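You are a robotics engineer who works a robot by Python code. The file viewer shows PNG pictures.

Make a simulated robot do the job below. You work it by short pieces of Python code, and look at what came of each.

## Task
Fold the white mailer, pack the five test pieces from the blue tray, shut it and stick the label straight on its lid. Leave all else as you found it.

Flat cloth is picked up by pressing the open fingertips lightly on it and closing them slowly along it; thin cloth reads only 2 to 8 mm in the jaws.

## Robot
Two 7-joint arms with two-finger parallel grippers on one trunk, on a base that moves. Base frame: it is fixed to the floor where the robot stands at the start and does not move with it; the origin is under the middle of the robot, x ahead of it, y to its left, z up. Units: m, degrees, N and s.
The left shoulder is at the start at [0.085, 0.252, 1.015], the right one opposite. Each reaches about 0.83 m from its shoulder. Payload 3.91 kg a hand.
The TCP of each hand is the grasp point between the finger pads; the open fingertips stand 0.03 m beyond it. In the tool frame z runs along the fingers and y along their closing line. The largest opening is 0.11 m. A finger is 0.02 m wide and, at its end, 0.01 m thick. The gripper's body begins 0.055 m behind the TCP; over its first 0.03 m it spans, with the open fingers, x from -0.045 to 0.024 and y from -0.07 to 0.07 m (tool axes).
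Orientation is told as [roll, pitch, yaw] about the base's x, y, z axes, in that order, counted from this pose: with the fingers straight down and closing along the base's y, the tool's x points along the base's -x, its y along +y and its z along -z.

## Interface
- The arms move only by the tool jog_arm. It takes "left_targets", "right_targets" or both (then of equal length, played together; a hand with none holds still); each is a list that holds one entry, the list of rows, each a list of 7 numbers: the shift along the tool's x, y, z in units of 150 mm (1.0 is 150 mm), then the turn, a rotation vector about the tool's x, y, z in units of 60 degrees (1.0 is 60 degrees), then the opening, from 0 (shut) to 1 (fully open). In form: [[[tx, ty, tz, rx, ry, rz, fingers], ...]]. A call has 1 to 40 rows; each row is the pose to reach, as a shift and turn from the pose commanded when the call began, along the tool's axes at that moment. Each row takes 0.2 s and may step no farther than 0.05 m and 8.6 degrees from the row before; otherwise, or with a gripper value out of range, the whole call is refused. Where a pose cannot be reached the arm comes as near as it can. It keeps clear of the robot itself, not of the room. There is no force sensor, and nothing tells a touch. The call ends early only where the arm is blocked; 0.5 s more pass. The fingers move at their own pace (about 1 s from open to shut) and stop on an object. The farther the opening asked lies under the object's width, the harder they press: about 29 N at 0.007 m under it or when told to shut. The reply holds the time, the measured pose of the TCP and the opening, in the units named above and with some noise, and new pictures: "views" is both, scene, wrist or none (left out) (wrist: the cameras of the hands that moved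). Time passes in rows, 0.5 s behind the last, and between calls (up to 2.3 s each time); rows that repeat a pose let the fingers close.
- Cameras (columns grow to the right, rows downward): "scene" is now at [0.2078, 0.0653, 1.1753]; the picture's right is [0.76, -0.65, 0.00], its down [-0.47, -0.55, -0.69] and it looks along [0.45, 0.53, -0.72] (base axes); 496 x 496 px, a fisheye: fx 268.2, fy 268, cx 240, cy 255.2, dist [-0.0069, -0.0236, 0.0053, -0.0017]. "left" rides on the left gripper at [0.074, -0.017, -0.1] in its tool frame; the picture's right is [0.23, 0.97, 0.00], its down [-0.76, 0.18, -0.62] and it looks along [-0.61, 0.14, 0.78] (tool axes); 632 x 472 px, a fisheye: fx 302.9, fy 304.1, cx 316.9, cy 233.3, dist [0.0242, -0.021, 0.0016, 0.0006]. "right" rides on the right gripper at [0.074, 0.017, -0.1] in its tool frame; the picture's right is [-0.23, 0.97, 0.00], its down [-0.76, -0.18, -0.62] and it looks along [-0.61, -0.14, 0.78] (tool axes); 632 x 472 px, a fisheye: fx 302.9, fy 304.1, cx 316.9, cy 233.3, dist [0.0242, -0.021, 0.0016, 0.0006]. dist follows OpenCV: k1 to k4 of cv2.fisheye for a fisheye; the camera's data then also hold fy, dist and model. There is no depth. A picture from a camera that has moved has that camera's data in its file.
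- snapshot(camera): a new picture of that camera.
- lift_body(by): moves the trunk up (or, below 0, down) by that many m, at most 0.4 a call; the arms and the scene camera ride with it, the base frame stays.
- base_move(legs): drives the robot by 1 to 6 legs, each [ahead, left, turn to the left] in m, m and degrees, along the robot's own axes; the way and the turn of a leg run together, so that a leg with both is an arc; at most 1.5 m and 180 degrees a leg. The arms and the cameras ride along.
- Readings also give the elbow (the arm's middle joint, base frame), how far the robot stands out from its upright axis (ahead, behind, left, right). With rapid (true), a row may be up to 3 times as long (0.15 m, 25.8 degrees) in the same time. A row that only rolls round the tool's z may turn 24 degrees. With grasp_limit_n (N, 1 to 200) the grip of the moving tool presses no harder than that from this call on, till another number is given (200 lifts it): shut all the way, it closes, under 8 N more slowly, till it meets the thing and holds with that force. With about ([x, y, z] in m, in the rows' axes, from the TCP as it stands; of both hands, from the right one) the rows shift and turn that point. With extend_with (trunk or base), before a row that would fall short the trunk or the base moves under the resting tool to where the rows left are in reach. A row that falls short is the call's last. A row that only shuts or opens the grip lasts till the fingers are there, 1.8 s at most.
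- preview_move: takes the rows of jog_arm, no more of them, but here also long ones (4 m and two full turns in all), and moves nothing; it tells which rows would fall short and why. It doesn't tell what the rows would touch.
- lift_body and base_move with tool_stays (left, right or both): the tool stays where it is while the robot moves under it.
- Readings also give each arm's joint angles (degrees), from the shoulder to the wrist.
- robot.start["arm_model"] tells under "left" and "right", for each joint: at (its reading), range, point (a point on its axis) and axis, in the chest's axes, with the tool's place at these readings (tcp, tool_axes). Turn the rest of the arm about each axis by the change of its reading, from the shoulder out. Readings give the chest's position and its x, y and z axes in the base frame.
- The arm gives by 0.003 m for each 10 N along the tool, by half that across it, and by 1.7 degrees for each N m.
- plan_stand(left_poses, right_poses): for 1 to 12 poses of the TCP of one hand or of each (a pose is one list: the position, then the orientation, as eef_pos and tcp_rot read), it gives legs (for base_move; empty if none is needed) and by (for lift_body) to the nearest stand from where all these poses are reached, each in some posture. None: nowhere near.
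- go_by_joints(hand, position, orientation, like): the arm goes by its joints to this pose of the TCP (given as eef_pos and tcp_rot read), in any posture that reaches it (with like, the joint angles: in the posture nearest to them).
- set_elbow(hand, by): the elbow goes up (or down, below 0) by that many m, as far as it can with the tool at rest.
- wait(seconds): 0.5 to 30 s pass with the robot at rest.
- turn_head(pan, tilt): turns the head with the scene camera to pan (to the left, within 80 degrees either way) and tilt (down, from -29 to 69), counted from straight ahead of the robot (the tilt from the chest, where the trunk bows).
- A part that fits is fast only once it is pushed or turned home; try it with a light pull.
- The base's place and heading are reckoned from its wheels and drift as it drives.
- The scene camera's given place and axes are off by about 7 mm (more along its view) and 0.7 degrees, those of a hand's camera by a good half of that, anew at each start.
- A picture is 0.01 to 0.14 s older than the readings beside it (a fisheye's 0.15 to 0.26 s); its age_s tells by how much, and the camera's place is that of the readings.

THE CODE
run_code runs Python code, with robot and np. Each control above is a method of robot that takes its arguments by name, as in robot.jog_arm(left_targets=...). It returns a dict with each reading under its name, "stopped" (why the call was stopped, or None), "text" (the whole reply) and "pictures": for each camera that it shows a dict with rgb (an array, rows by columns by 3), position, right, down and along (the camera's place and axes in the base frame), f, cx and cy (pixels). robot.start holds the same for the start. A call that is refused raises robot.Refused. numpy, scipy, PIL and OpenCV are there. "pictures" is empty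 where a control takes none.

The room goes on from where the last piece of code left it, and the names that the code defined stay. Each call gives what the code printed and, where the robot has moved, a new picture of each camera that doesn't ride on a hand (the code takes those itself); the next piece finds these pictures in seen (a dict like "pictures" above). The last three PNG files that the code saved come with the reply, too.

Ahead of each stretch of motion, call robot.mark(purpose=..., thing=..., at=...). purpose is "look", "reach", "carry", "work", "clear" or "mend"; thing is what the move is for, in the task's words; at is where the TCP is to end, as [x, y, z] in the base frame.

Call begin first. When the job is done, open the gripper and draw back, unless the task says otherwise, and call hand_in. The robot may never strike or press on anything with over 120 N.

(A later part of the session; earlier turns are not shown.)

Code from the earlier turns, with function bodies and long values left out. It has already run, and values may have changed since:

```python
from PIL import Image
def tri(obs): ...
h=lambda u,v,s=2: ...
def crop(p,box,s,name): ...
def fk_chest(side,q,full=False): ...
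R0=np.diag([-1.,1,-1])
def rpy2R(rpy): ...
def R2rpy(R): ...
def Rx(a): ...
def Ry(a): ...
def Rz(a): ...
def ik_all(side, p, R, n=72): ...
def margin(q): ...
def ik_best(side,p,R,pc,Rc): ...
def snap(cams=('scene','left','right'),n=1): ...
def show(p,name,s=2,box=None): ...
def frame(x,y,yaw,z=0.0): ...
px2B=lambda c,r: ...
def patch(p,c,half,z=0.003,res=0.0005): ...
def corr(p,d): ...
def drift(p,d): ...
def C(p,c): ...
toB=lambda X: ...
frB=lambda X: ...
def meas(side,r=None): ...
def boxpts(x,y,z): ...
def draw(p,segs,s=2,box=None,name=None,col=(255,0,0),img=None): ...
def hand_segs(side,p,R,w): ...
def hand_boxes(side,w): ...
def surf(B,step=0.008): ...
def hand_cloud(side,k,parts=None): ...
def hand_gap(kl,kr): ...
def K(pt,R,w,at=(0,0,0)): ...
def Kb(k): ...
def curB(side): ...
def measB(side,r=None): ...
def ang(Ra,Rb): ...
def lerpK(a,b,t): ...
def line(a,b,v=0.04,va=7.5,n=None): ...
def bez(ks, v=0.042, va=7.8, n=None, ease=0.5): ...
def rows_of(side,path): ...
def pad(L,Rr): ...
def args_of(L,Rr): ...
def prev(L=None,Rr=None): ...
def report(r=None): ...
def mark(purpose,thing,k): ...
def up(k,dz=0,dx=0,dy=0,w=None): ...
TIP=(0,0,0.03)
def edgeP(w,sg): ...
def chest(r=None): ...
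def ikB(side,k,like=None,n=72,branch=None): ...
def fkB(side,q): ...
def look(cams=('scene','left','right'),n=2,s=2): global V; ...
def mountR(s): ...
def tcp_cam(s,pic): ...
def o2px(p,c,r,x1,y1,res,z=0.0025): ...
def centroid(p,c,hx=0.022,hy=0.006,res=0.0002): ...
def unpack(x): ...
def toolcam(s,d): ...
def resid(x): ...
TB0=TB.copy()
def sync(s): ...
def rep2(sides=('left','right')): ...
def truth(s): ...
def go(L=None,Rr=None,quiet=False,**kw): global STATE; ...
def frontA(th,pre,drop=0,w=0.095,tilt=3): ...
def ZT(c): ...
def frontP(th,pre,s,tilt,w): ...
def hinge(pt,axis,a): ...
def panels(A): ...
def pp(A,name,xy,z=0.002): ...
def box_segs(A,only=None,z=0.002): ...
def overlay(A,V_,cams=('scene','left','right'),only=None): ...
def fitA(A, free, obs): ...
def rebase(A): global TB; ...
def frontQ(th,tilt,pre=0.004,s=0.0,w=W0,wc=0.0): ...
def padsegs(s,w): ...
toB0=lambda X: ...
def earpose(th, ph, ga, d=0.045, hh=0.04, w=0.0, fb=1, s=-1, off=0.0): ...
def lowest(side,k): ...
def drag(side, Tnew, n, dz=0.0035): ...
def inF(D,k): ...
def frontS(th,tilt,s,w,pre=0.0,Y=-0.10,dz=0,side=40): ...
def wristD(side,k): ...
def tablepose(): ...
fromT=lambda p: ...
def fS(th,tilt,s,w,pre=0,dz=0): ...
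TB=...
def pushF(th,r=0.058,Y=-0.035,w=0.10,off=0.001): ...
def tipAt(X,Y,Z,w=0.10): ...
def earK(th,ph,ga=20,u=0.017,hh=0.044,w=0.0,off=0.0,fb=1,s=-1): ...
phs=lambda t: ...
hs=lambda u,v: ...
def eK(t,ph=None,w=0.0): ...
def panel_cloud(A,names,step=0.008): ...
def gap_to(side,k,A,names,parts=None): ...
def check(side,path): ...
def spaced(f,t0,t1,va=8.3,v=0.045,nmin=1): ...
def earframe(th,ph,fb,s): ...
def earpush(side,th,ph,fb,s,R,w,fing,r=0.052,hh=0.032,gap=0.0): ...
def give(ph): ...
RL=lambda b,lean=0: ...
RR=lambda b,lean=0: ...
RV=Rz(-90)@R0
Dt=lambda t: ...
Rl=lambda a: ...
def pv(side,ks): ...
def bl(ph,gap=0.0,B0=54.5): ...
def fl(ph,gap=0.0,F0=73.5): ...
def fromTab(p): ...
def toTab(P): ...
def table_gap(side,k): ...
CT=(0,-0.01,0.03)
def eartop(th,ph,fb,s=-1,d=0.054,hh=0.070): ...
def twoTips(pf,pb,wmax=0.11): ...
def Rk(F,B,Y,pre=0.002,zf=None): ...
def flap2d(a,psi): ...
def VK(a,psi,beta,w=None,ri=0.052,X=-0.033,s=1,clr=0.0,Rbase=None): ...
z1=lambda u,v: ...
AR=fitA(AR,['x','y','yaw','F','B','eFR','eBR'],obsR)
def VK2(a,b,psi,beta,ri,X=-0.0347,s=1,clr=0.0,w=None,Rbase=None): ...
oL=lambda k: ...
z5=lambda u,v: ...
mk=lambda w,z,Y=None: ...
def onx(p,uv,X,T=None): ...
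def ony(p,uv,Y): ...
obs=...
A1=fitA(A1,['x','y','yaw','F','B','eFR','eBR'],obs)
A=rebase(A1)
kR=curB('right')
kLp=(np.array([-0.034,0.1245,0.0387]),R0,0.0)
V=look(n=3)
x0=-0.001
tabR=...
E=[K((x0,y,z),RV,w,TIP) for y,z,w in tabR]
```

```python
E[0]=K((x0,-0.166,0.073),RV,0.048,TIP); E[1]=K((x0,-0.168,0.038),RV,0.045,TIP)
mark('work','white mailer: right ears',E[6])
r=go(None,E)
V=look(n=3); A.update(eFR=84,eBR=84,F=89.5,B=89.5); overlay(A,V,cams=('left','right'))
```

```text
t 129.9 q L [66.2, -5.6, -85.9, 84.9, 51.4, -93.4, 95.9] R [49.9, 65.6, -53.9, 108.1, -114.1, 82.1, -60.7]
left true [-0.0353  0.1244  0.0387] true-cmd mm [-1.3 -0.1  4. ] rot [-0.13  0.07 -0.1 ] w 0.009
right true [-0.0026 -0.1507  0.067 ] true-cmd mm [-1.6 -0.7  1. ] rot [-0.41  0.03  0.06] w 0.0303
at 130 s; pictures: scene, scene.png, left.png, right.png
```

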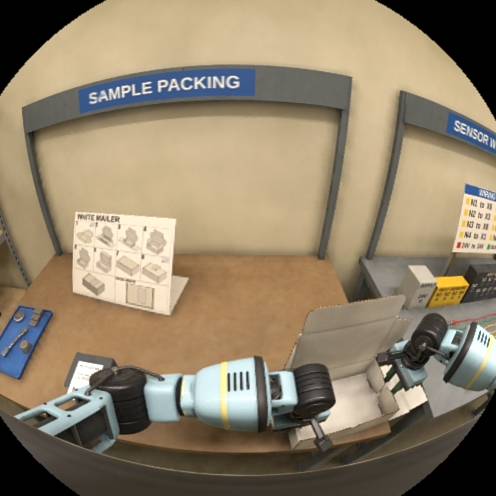

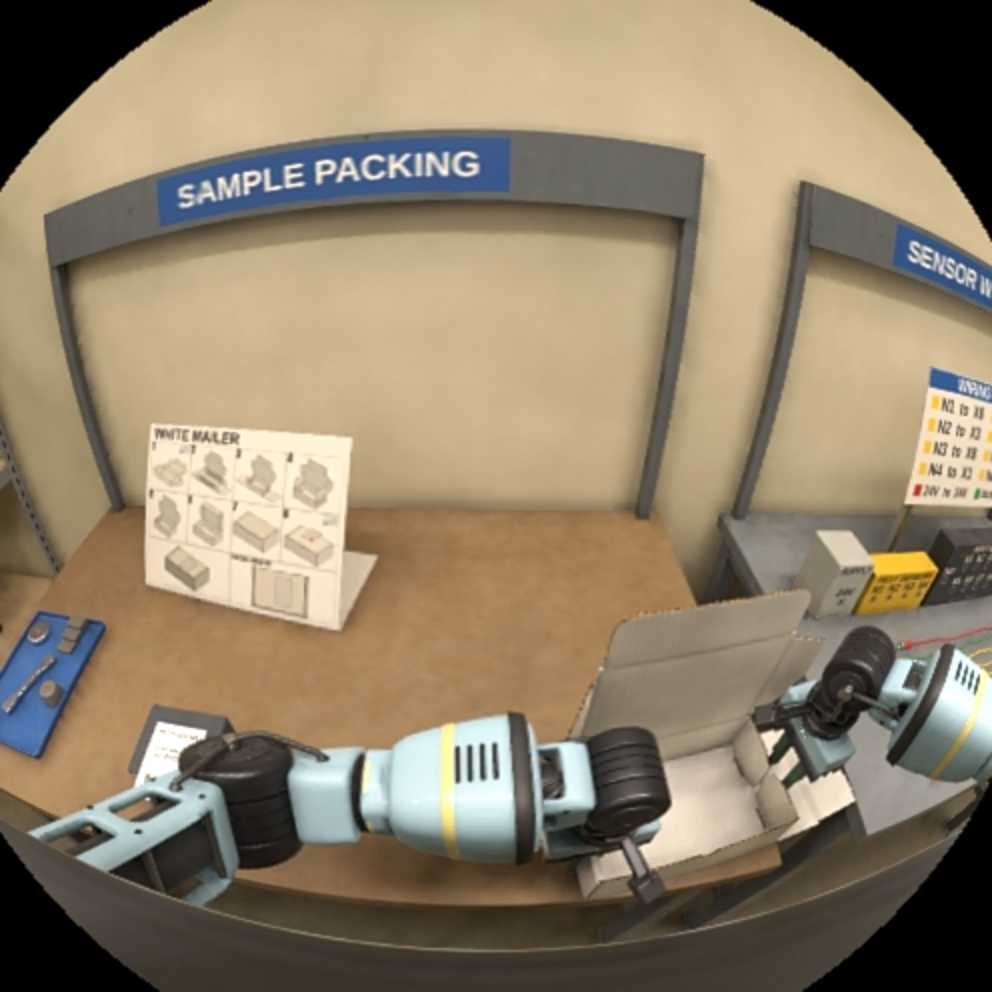

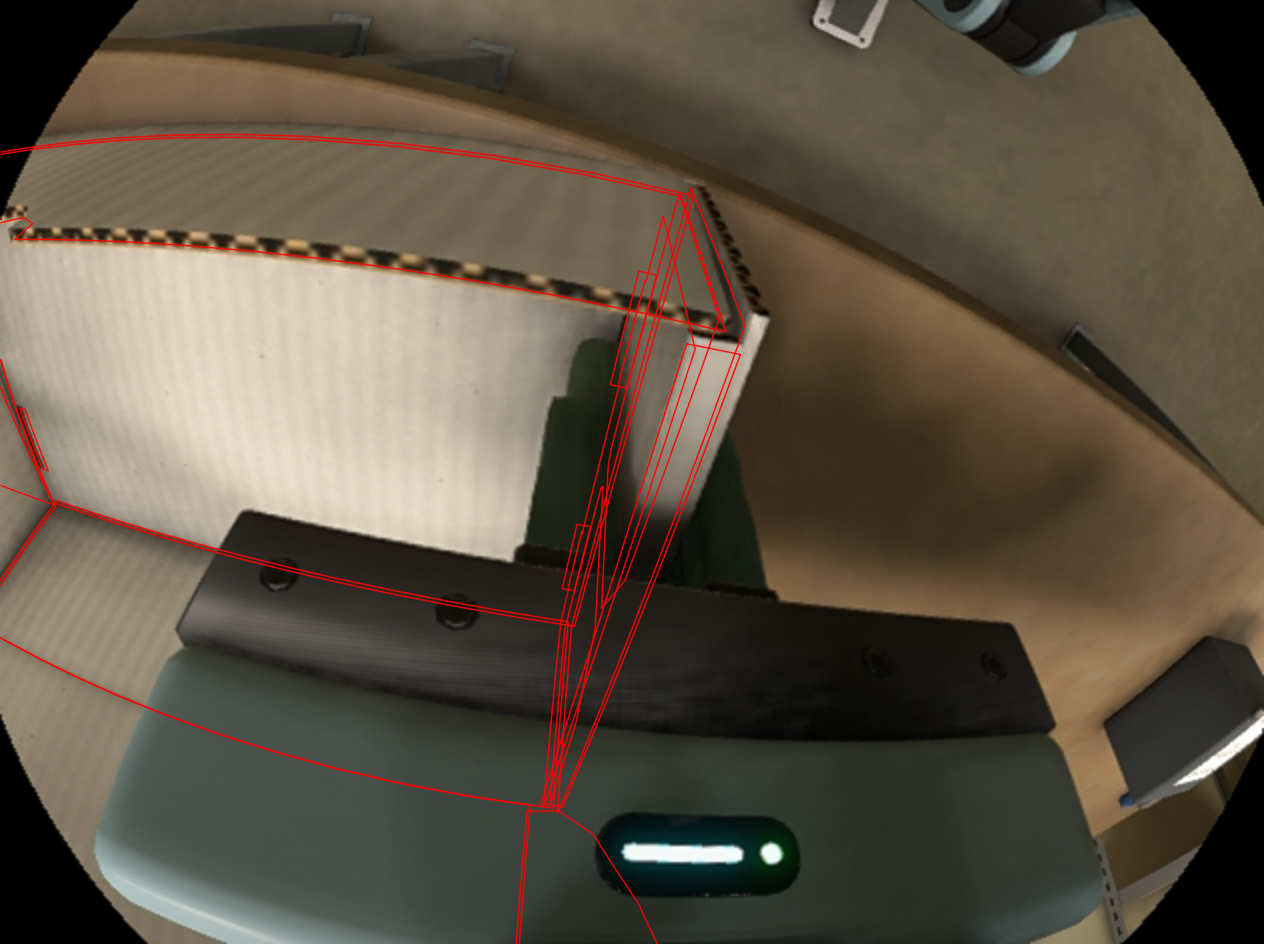

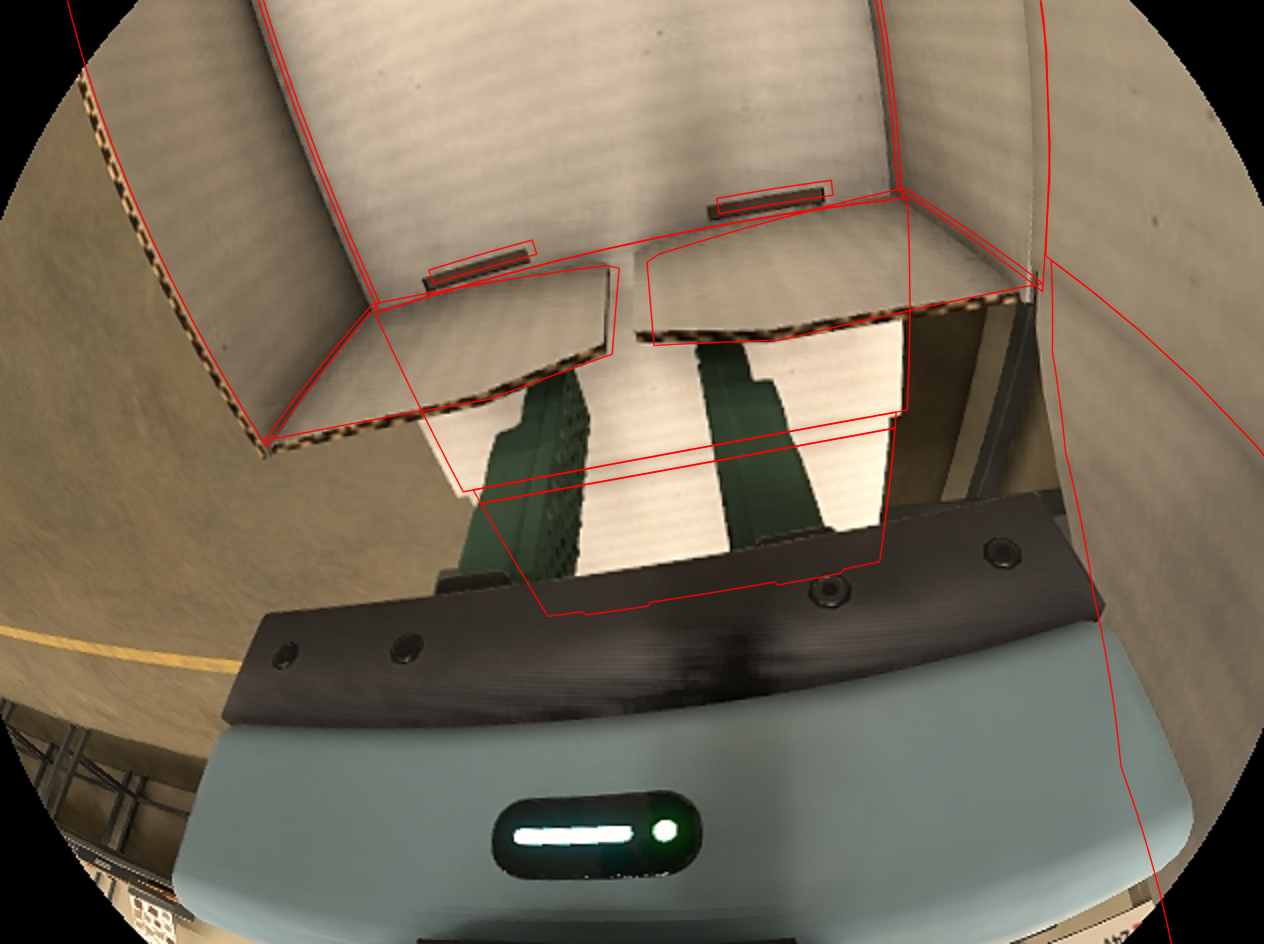

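```python
A.update(eFR=86,eBR=88); sync('right')
Dn=np.linalg.inv(TB)@TB0@frame(-0.07,-0.130,0); yawn=np.degrees(np.arctan2(Dn[1,0],Dn[0,0])); print(Dn[:2,3],yawn)
Dt=lambda t:frame(Dn[0,3]*t,Dn[1,3]*t,yawn*t)
kL0=(np.array([-0.034,0.1245,0.0392]),R0,0.0)
ts=[0,0.12,0.33,0.56,0.78,0.94,1.0]
Ld=[inF(Dt(t),kL0) for t in ts]+[up(inF(Dn,kL0),-0.006)]
CTR=(0,0.01,0.03)
kqR=K((-0.035,-0.300,-0.013),RR(35),0,CTR); kpR=K((-0.035,-0.274,-0.016),RR(35),0,CTR)
kR=curB('right'); kq_=inF(Dn,kqR)
ori=[lerpK(kR,kq_,(i+1)/12) for i in range(12)]
tipp=lambda k:k[0]+k[1]@np.array(TIP)
p0=tipp(kR); p3=tipp(kq_); p1=p0+[-0.03,-0.02,0.01]; p2=np.array([p3[0],p3[1],0.085])
bz=lambda t:(1-t)**3*p0+3*t*(1-t)**2*p1+3*t*t*(1-t)*p2+t**3*p3
Rd=[K(bz((i+1)/12),ori[i][1],max(0,0.03-0.015*(i+1)),TIP) for i in range(12)]
print(check('left',Ld),check('right',Rd))
def nb_gap(side,k):
    W=toTab(hand_cloud(side,k)); dy=np.maximum(W[:,1]+0.532,0); dz=np.maximum(W[:,2],0); return float(np.hypot(dy,dz).min())
for i,k in enumerate(Rd+[inF(Dn,kpR)]):
    t=ts[min(i,6)]; Ai=dict(A); Ai.update(x=Dn[0,3]*t,y=Dn[1,3]*t,yaw=yawn*t)
    print(i,np.round(tipp(k),3),round(gap_to('right',k,Ai,['F','B','lid','dR','eFR','eBR']),3),round(gap_to('right',k,Ai,['aR','cR']),3),round(table_gap('right',k),3),round(nb_gap('right',k),3))
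prev(Ld,Rd)
test=Rd+[inF(Dn,k) for k in [kpR,K((-0.035,-0.227,0.069),RR(53),0,CTR),VK2(70,20,100,61,0.055,s=-1,w=0.04),VK2(82,40,143,51,0.055,s=-1),VK2(83,60,182,35,0.055,s=-1),VK2(85,80,225,15,0.058,s=-1),VK2(90,90,270,0,0.068,s=-1)]]
print(pv('right',test))
```

```text
[0.036  0.1047] -7.481545491265833
[] []
0 [-0.01  -0.156  0.04 ] 0.014 0.038 0.04 0.13
1 [-0.016 -0.161  0.044] 0.031 0.041 0.045 0.126
2 [-0.021 -0.166  0.047] 0.047 0.044 0.05 0.121
3 [-0.025 -0.171  0.05 ] 0.066 0.046 0.055 0.117
4 [-0.029 -0.176  0.052] 0.089 0.047 0.059 0.112
5 [-0.032 -0.181  0.052] 0.109 0.048 0.061 0.107
6 [-0.034 -0.185  0.049] 0.121 0.048 0.062 0.099
7 [-0.036 -0.189  0.044] 0.126 0.044 0.06 0.089
8 [-0.037 -0.192  0.035] 0.129 0.037 0.056 0.076
9 [-0.038 -0.194  0.022] 0.132 0.028 0.051 0.058
10 [-0.039 -0.196  0.004] 0.137 0.015 0.046 0.037
11 [-0.039 -0.196 -0.019] 0.146 0.019 0.047 0.011
12 [-0.035 -0.171 -0.022] 0.127 0.002 0.021 0.016
rows 12 min hand gap 0.125 at 0
right hand would fall short: row 11, 12 (row 11: joint 7 at its end (1 is at the shoulder); short by 0.008 m and 3.0 degrees; another posture of the arm reaches the last pose; with extend_with the robot looks for a place from which the rows are in reach)
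right hand would fall short: row 11, 12, 13, 14, 15 (row 11: joint 7 at its end (1 is at the shoulder); short by 0.008 m and 3.0 degrees; another posture of the arm reaches the last pose; with extend_with the robot looks for a place from which the rows are in reach)
at 130 s; pictures: scene
```

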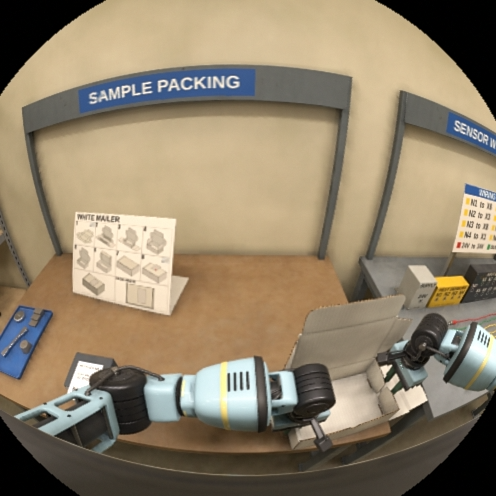

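```python
R180=Rz(180)@R0; RQ=lambda b,lean=0:Rx(b)@Ry(-lean)@R180
kqR=K((-0.037,-0.300,-0.013),RQ(35),0,CT); kpR=K((-0.037,-0.274,-0.016),RQ(35),0,CT)
kq_=inF(Dn,kqR); print(ang(kR[1],kq_[1]))
N=13; ori=[lerpK(kR,kq_,(i+1)/N) for i in range(N)]
p3=tipp(kq_); p1=p0+[-0.045,-0.02,0.01]; p2=np.array([p3[0],p3[1],0.085])
Rd=[K(bz((i+1)/N),ori[i][1],max(0,0.03-0.015*(i+1)),TIP) for i in range(N)]
print(check('right',Rd))
for i,k in enumerate(Rd+[inF(Dn,kpR)]):
    t=ts[min(i,6)]; Ai=dict(A); Ai.update(x=Dn[0,3]*t,y=Dn[1,3]*t,yaw=yawn*t)
    print(i,np.round(tipp(k),3),round(gap_to('right',k,Ai,['F','B','lid','dR','eFR','eBR']),3),round(gap_to('right',k,Ai,['aR','cR']),3),round(table_gap('right',k),3),round(nb_gap('right',k),3))
prev(Ld,Rd)
VR=lambda *a,**kw:VK2(*a,s=-1,X=-0.037,Rbase=R180,**kw)
rest=[kpR,K((-0.037,-0.227,0.069),RQ(53),0,CT),VR(70,20,100,61,0.055,w=0.04),VR(82,40,143,51,0.055),VR(83,60,182,35,0.055),VR(85,80,225,15,0.058),VR(90,90,270,0,0.068)]
print(pv('right',Rd+[inF(Dn,k) for k in rest])); print([round(gap_to('right',k,A,['lid','dR','B','F']),3) for k in rest],[round(hand_gap(kL0,k),3) for k in rest])
```

```text
102.24083906515932
[]
0 [-0.012 -0.155  0.04 ] 0.014 0.038 0.039 0.134
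1 [-0.02  -0.16   0.043] 0.022 0.041 0.044 0.128
2 [-0.026 -0.165  0.046] 0.03 0.043 0.048 0.123
3 [-0.031 -0.17   0.049] 0.024 0.045 0.053 0.118
4 [-0.035 -0.174  0.051] 0.044 0.047 0.058 0.113
5 [-0.038 -0.179  0.052] 0.067 0.048 0.061 0.109
6 [-0.039 -0.183  0.051] 0.09 0.049 0.062 0.102
7 [-0.04  -0.187  0.048] 0.11 0.047 0.062 0.094
8 [-0.041 -0.19   0.042] 0.13 0.042 0.059 0.084
9 [-0.041 -0.192  0.033] 0.147 0.035 0.055 0.071
10 [-0.041 -0.194  0.02 ] 0.148 0.026 0.05 0.054
11 [-0.041 -0.196  0.003] 0.151 0.014 0.046 0.035
12 [-0.041 -0.196 -0.019] 0.158 0.019 0.047 0.011
13 [-0.037 -0.17  -0.022] 0.142 0.002 0.021 0.016
rows 13 min hand gap 0.126 at 0
every row is in reach
every row is in reach
[0.142, 0.108, 0.058, 0.037, 0.015, 0.014, 0.015] [np.float64(0.328), np.float64(0.283), np.float64(0.199), np.float64(0.14), np.float64(0.123), np.float64(0.118), np.float64(0.109)]
at 130 s; pictures: scene
```

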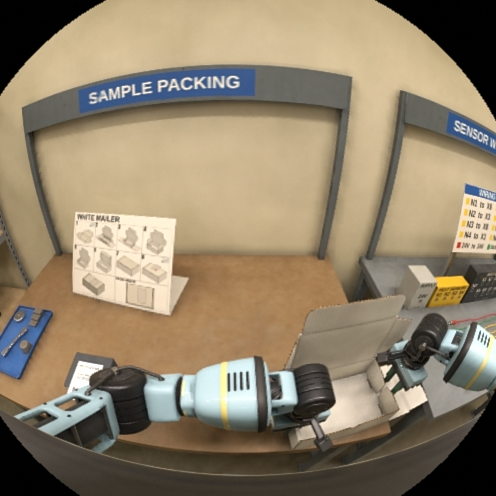

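```python
mark('carry','white mailer: slid left for the right side flap',Ld[-1])
r=go(Ld,Rd[:-1])
A1=dict(A); A1.update(x=Dn[0,3],y=Dn[1,3],yaw=yawn); A=rebase(A1); tablepose()
```

```text
t 133.6 q L [68.2, 13.2, -84.3, 98.4, 54.8, -91.6, 83.6] R [34.9, 71.3, -44.8, 83.6, -70.4, 68.6, -15.3]
left true [0.0179 0.2308 0.0376] true-cmd mm [-0.6 -1.7  4.4] rot [-0.09  0.07  0.14] w 0.009
right true [-0.0416 -0.2108  0.028 ] true-cmd mm [0.3 1.  0. ] rot [ 0.32 -0.02  0.11] w 0.0
box in table frame [-0.07 -0.13] 0.0
at 134 s; pictures: scene
```

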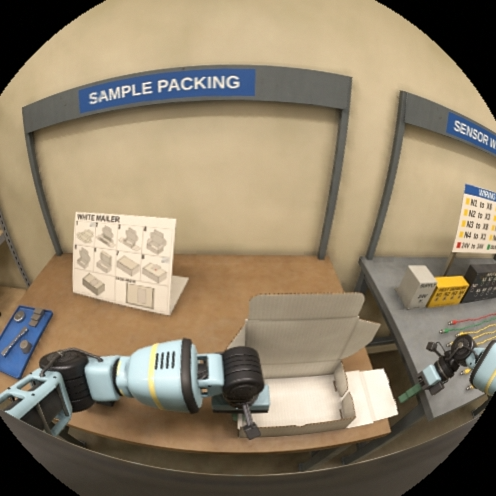

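```python
V=look(n=3); rep2(); overlay(A,V)
```

```text
left true [-0.0344  0.1227  0.0376] true-cmd mm [-0.4 -1.8  4.4] rot [-0.1   0.06  0.14] w 0.009
right true [-0.0359 -0.323   0.028 ] true-cmd mm [0.1 1.1 0. ] rot [0.32 0.02 0.11] w 0.0
at 134 s; pictures: scene.png, left.png, right.png
```

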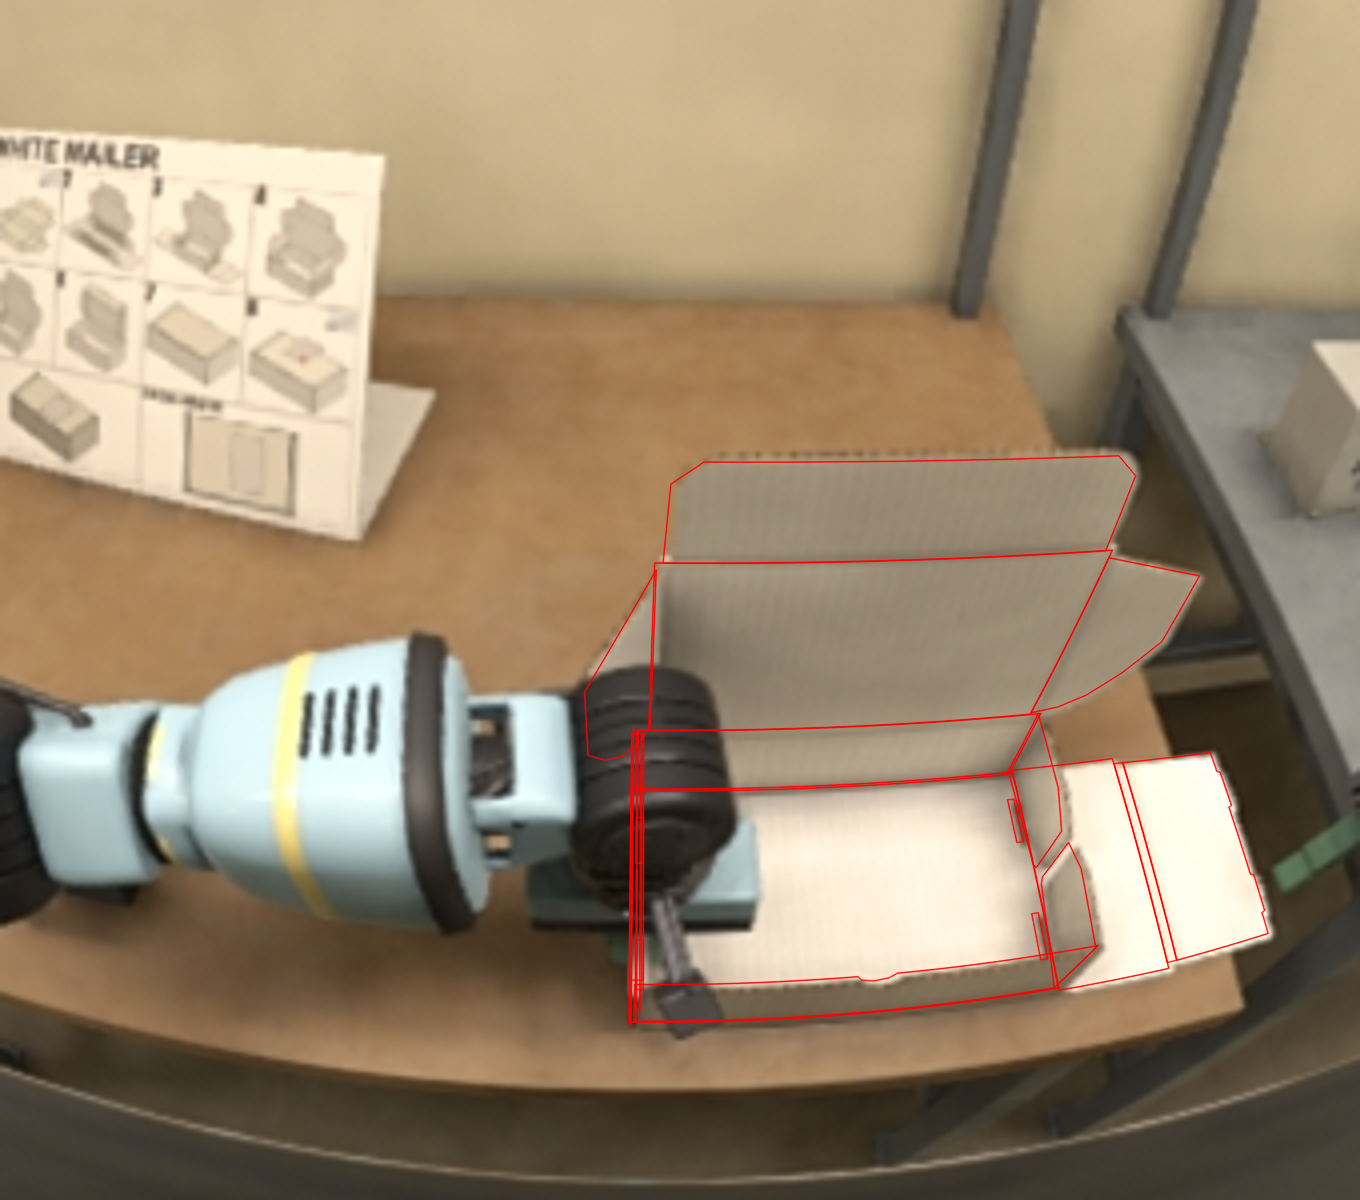

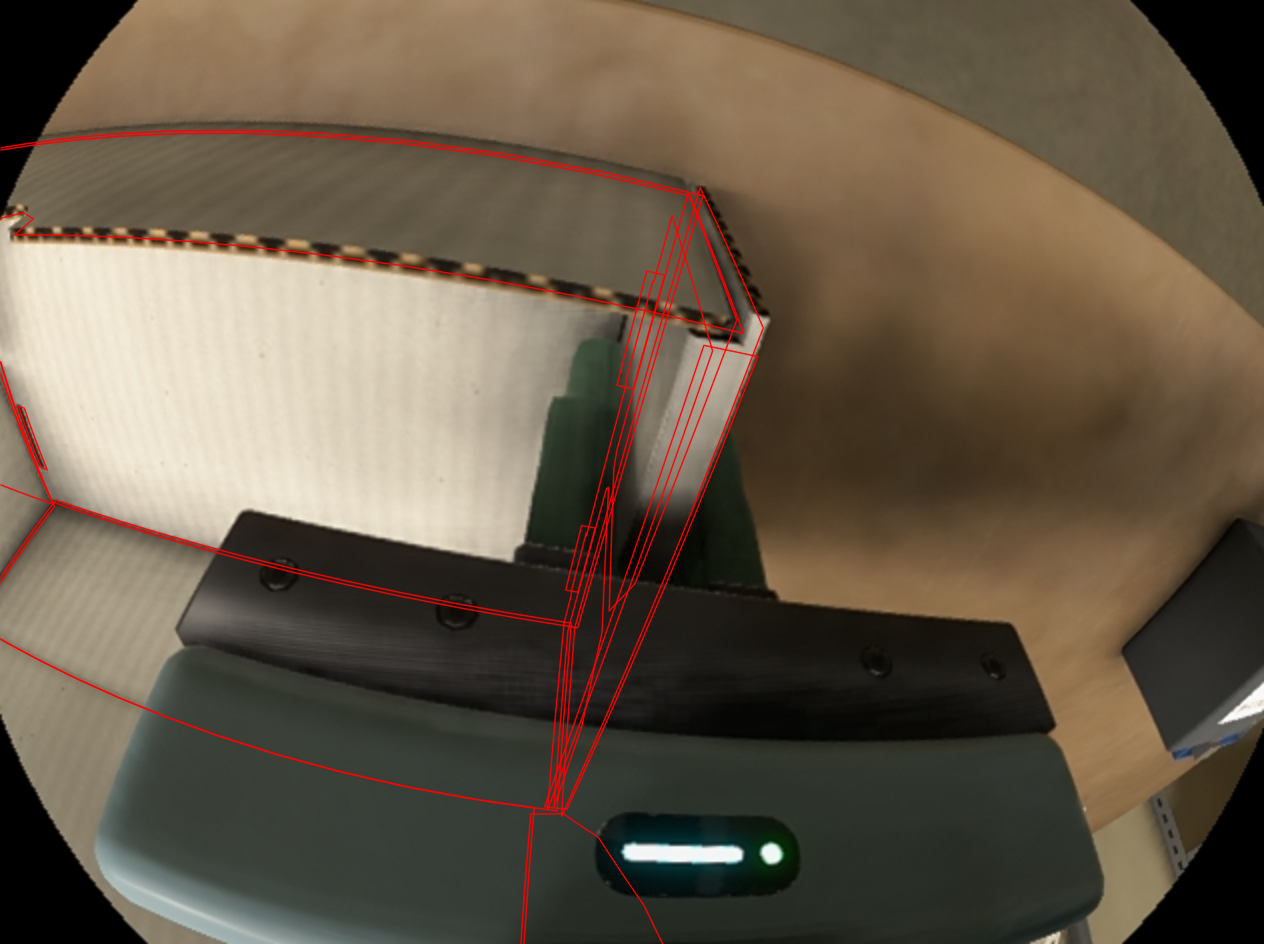

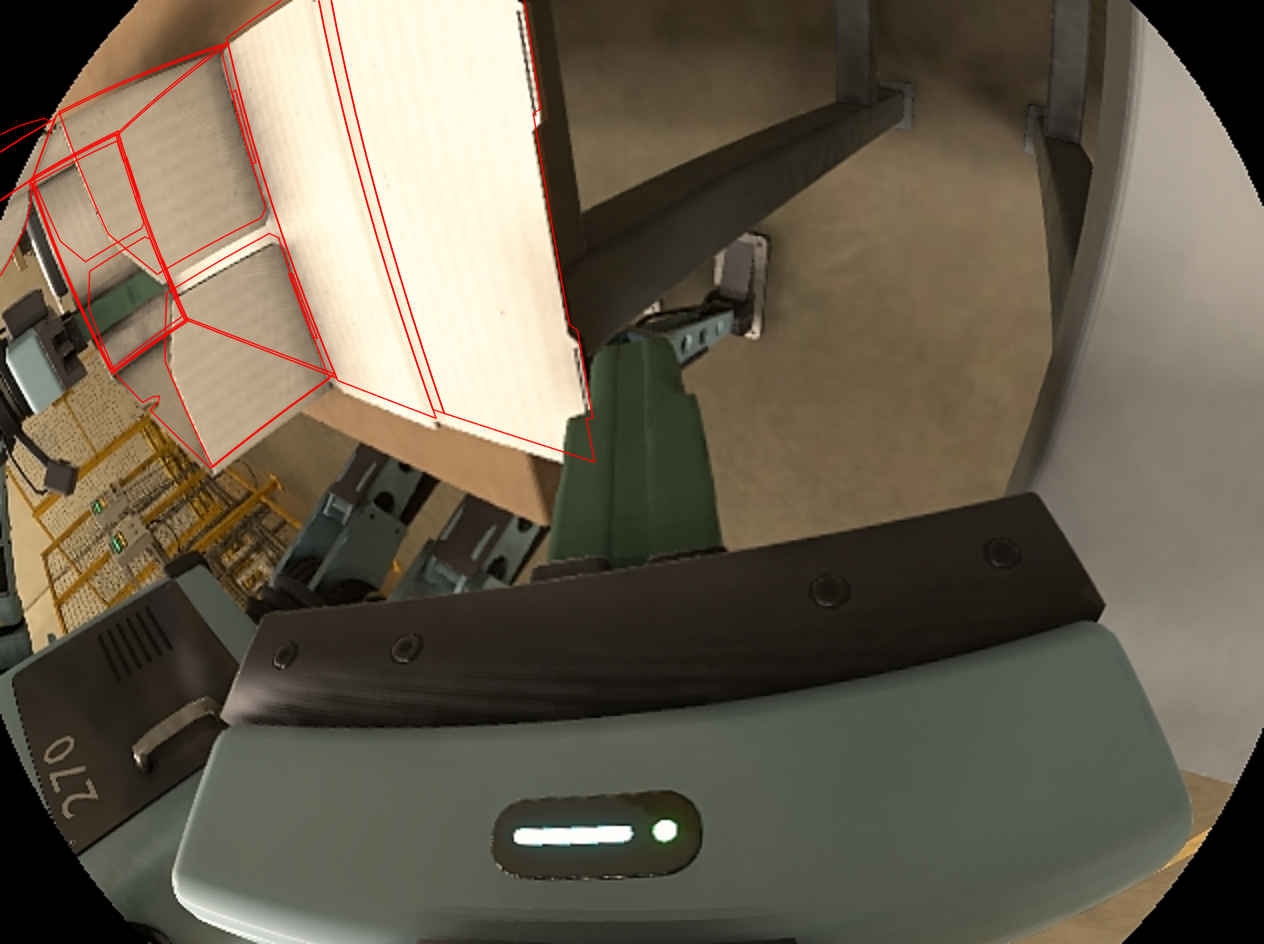

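```python
sync('right')
tab=[(-0.299,-0.015,35),(-0.277,-0.018,35),(-0.272,0.008,38),(-0.256,0.041,44),(-0.231,0.072,51)]
Q1=[K((-0.037,y,z),RQ(b),0,CT) for y,z,b in tab]
bb=lambda a,psi:min(85,0.62*(psi-a))
Q2=[VR(a,bb(a,psi),psi,be,0.055,w=w) for a,psi,be,w in[(40,63,57,0.012),(52,83,61,0.033),(63,102,61,0.054),(72,120,58,0.072)]]+[VR(a,bb(a,psi),psi,be,0.055,clr=0.003) for a,psi,be in[(78,137,52),(81,154,45)]]
for k in Q1+Q2: print(np.round(k[0]+k[1]@np.array([0,-k[2]/2,0.03]),4),np.round(k[0]+k[1]@np.array([0,k[2]/2,0.03]),4),round(k[2],4),round(table_gap('right',k),3),round(nb_gap('right',k),3))
print(check('right',Q1+Q2)); prev(None,Q1+Q2)
```

```text
[-0.037  -0.3072 -0.0207] [-0.037  -0.3072 -0.0207] 0 0.046 0.009
[-0.037  -0.2852 -0.0237] [-0.037  -0.2852 -0.0237] 0 0.024 0.012
[-0.037  -0.2799  0.0018] [-0.037  -0.2799  0.0018] 0 0.021 0.03
[-0.037  -0.2632  0.0341] [-0.037  -0.2632  0.0341] 0 0.032 0.055
[-0.037  -0.2373  0.0642] [-0.037  -0.2373  0.0642] 0 0.056 0.084
[-0.037  -0.2209  0.0977] [-0.037  -0.2274  0.0876] 0.012 0.079 0.105
[-0.037  -0.1889  0.1154] [-0.037  -0.2049  0.0865] 0.033 0.078 0.119
[-0.037  -0.1565  0.1232] [-0.037  -0.1827  0.0759] 0.054 0.067 0.136
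[-0.037  -0.1278  0.122 ] [-0.037  -0.166   0.0609] 0.072 0.052 0.152
[-0.037  -0.1015  0.1204] [-0.037  -0.1455  0.0641] 0.0715 0.056 0.181
[-0.037  -0.0868  0.1072] [-0.037  -0.1404  0.0537] 0.0757 0.047 0.193
[]
rows 11 min hand gap 0.134 at 10
every row is in reach
at 134 s; pictures: scene
```

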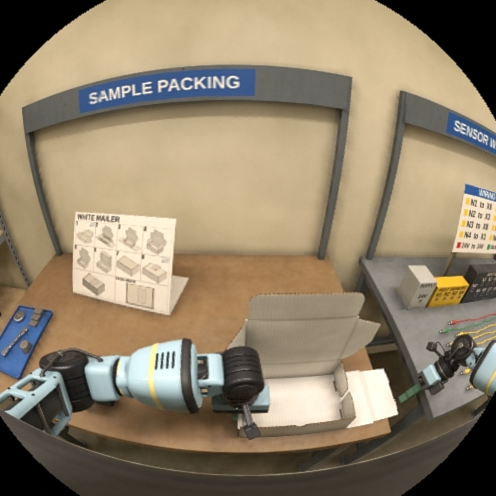

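```python
mark('work','white mailer: right side wall',VR(90,90,270,0,0.068))
r=go(None,Q1[:4])
V=look(('scene','right'),n=1); show(V['scene'],'scene.png',5,(250,290,470,460))
```

```text
t 134.9 q L [68.1, 13.3, -84.3, 98.5, 54.8, -91.6, 83.7] R [31.6, 72.4, -41.8, 87.7, -59.5, 66.4, -10.1]
left true [-0.0344  0.1228  0.0376] true-cmd mm [-0.4 -1.7  4.4] rot [-0.14  0.06  0.24] w 0.009
right true [-0.0356 -0.2839  0.0546] true-cmd mm [ 1.4  0.2 -1.1] rot [-0.36 -0.09 -0.36] w 0.0
at 135 s; pictures: scene, right.png, scene.png
```

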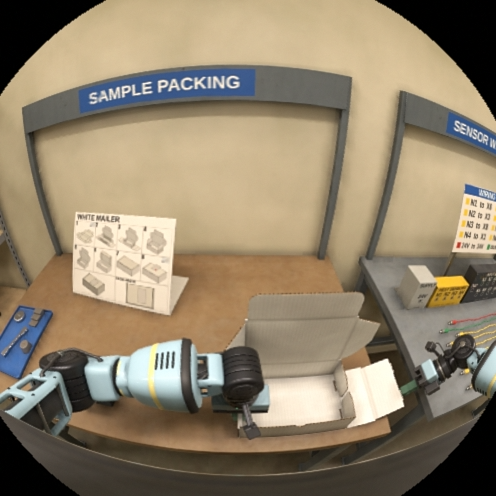

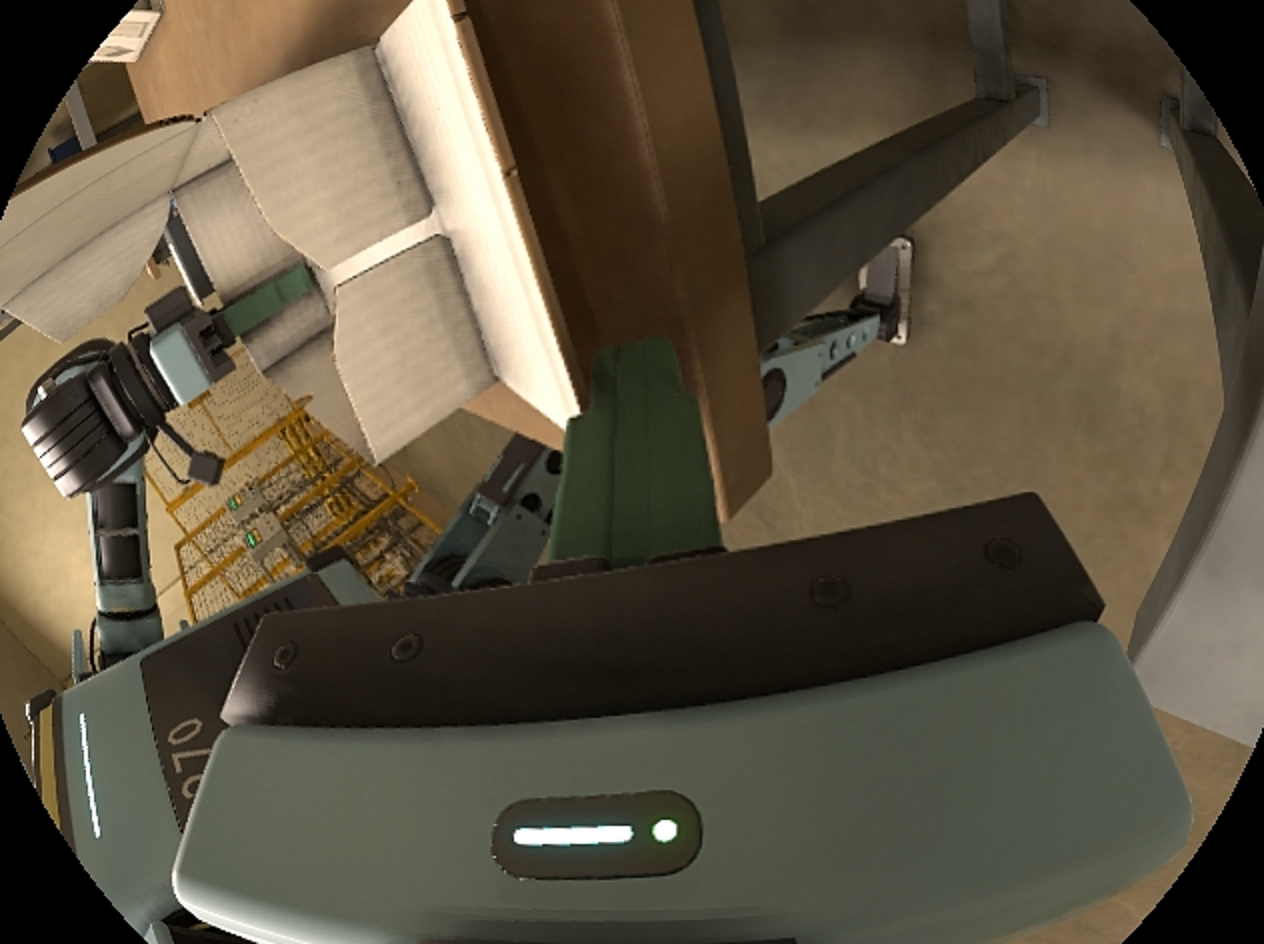

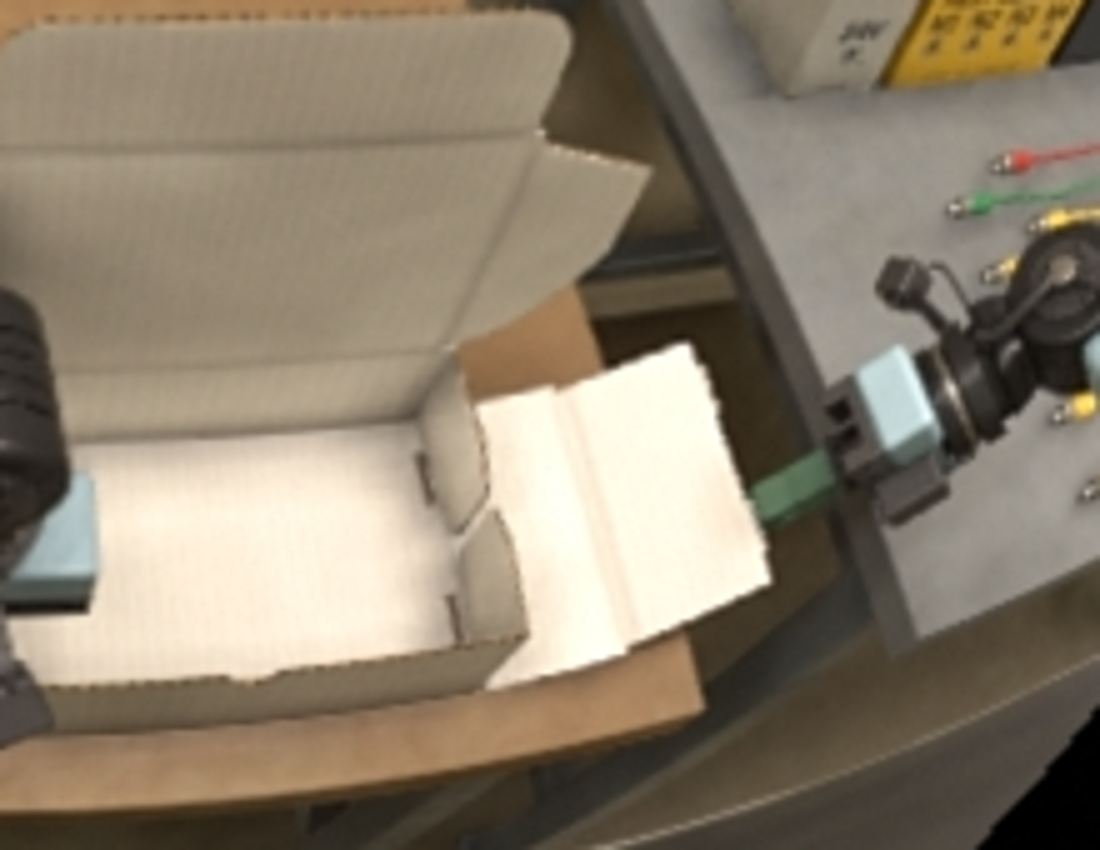

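```python
r=go(None,Q1[4:]+Q2)
```

```text
t 136.8 q L [68.2, 13.2, -84.4, 98.4, 54.8, -91.6, 83.5] R [39.3, 67.9, -47.2, 110.8, -73.4, 57.1, 19.4]
left true [-0.0343  0.1226  0.0376] true-cmd mm [-0.3 -1.9  4.4] rot [-0.07  0.06  0.11] w 0.009
right true [-0.0349 -0.1346  0.1017] true-cmd mm [2.1 0.2 0. ] rot [-0.    0.03 -0.16] w 0.0761
at 137 s; pictures: scene
```

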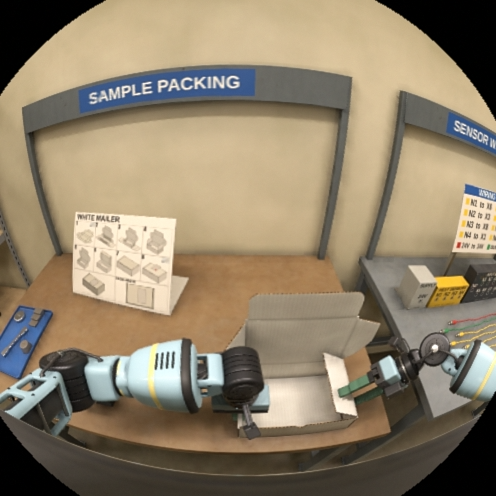

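```python
V=look(n=3); rep2(); A.update(aR=81,bR=45,cR=28); overlay(A,V,cams=('scene','right')); show(V['scene'],'z3.png',9,(290,340,410,445))
```

```text
left true [-0.0343  0.1226  0.0376] true-cmd mm [-0.3 -1.9  4.4] rot [-0.07  0.06  0.11] w 0.009
right true [-0.0349 -0.1346  0.1017] true-cmd mm [2.1 0.2 0. ] rot [-0.    0.03 -0.16] w 0.0761
at 137 s; pictures: scene.png, right.png, z3.png
```

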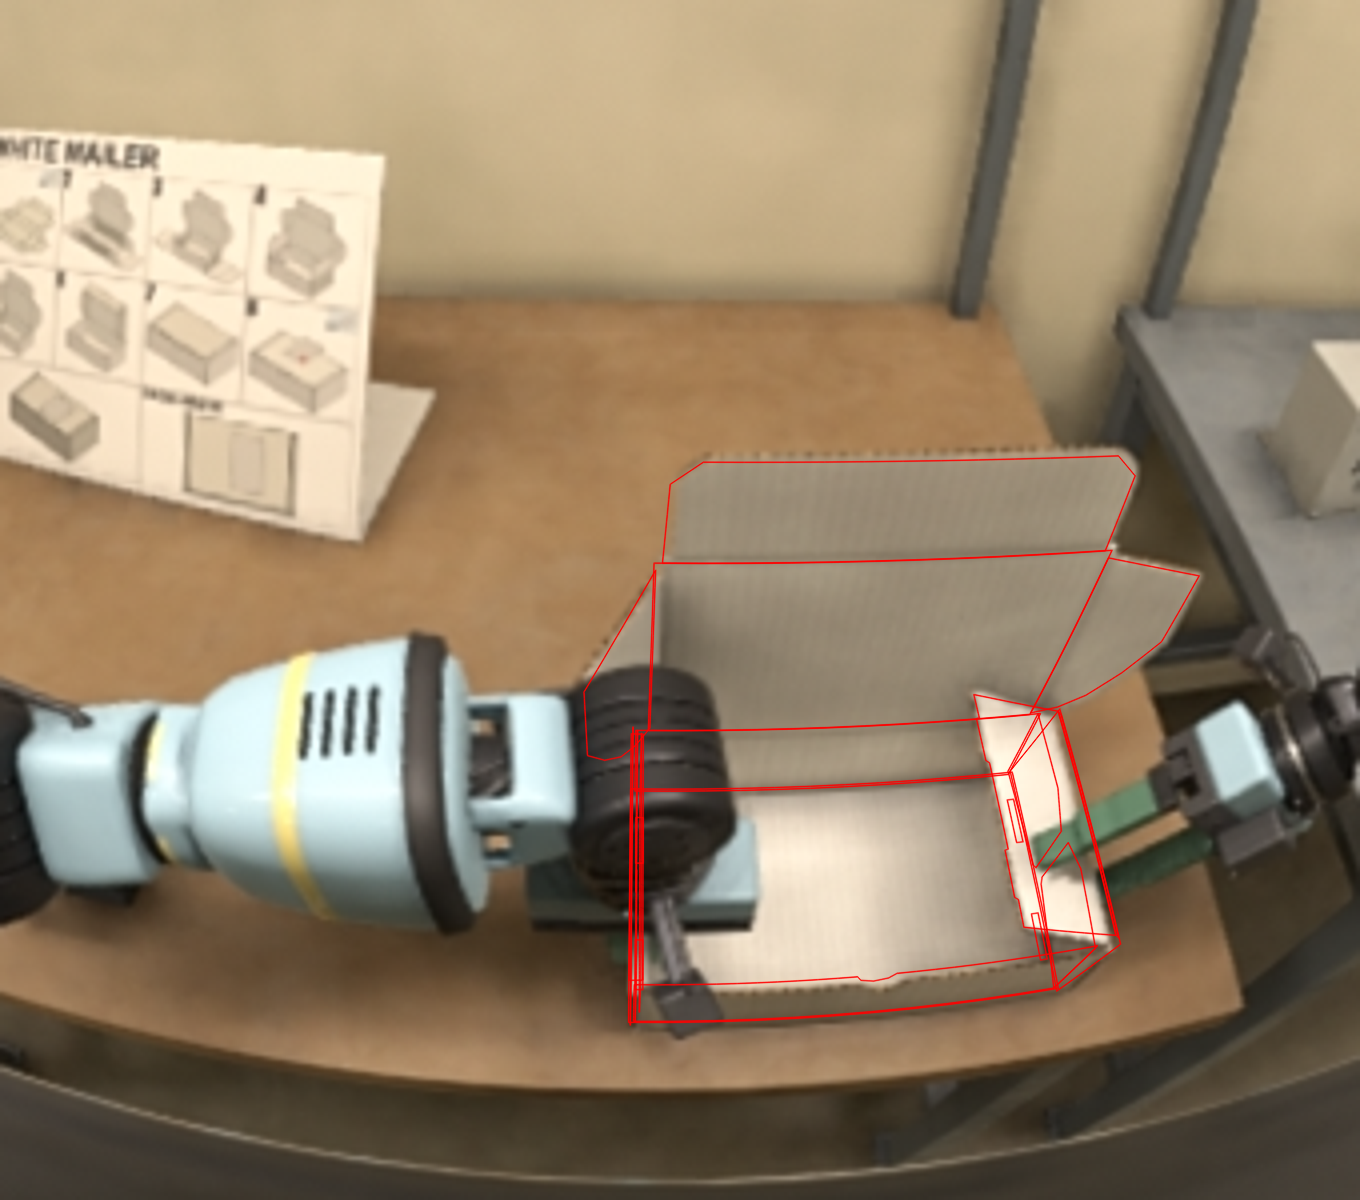

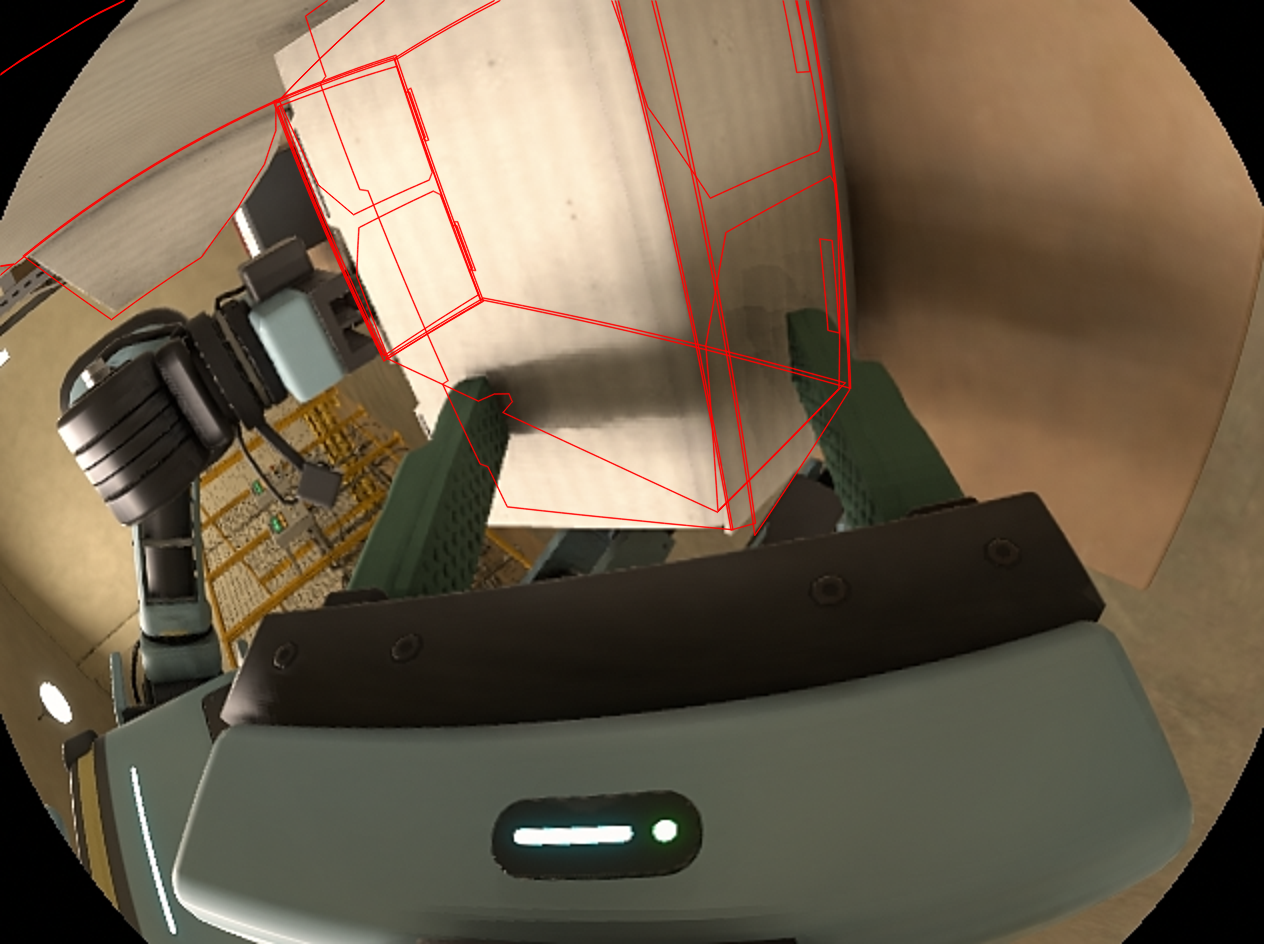

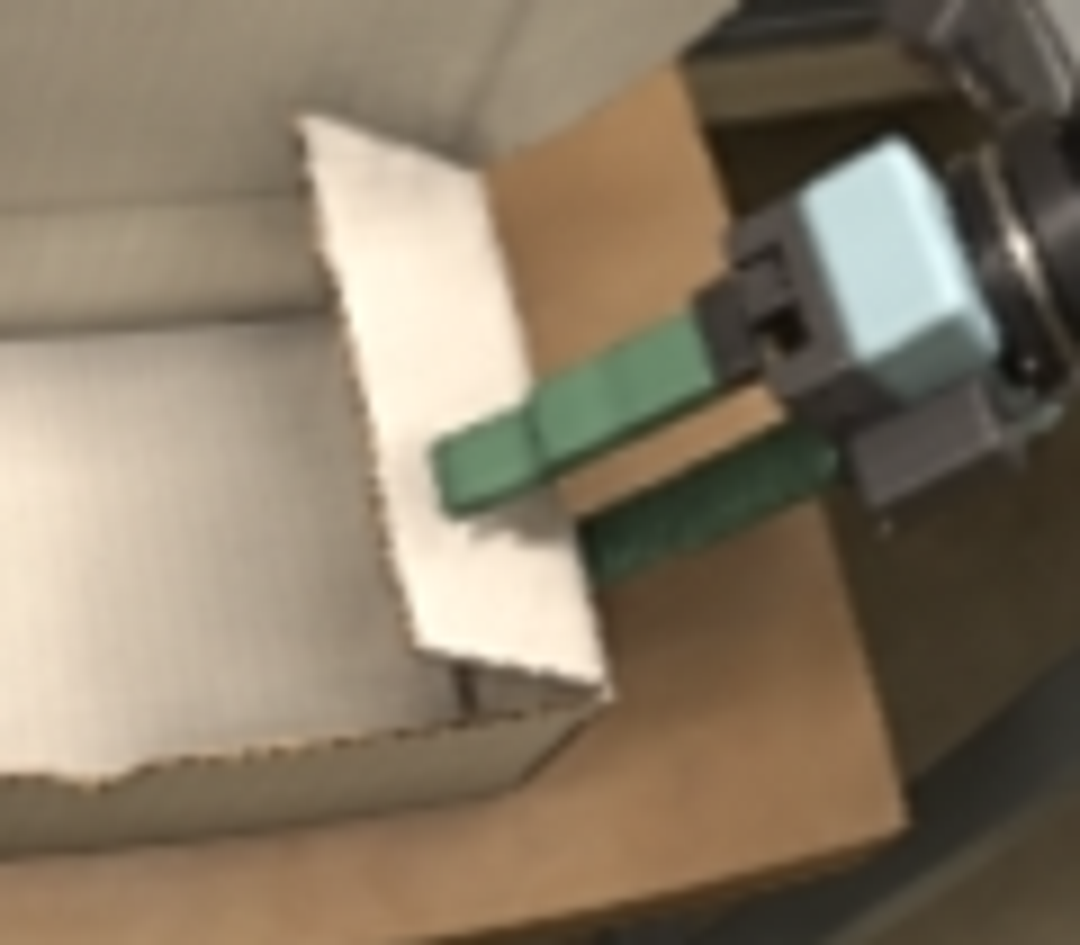

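```python
obs=[(V['right'],'cR',(.0757,-.284,0.0),h(274,55)),(V['right'],'aR',(-.083,-.2045,0.0),h(728,536)),(V['right'],'aR',(-.083,-.128,0.0),h(853,386)),
     (V['scene'],'cR',(.0757,-.284,0.001),(290+299/9-0.44,340+117/9-0.44)),(V['scene'],'cR',(-.0757,-.284,0.001),(290+418/9-0.44,340+648/9-0.44)),(V['scene'],'aR',(-.083,-.2045,0.0),(290+613/9-0.44,340+697/9-0.44)),
     (V['scene'],'aR',(-.083,-.128,0.0),(290+522/9-0.44,340+786/9-0.44))]
AR=fitA(A,['x','y','aR','bR','cR'],obs); overlay(AR,V,cams=('right',))
kt=truth('right'); print(kt[0]+kt[1]@[0,-kt[2]/2,0.03],kt[0]+kt[1]@[0,kt[2]/2,0.03])
g=V['right']['rgb'].astype(float); im=np.clip((g-60)*255/(240-60),0,255).astype(np.uint8); Image.fromarray(im[0:290,230:450]).resize((880,1160),Image.BICUBIC).save('z1.png')
```

```text
{'x': -0.0039, 'y': 0.0011, 'aR': 88.387, 'bR': 21.2852, 'cR': 39.6896} res [-1.6 -3.4  0.8 -0.9 -0.7  6.4 -1.1  0.2 -1.8  0.4 -1.2  0.6 -3.3  1.7]
[-0.0348 -0.0865  0.1074] [-0.035  -0.1403  0.0535]
at 137 s; pictures: right.png, z1.png
```

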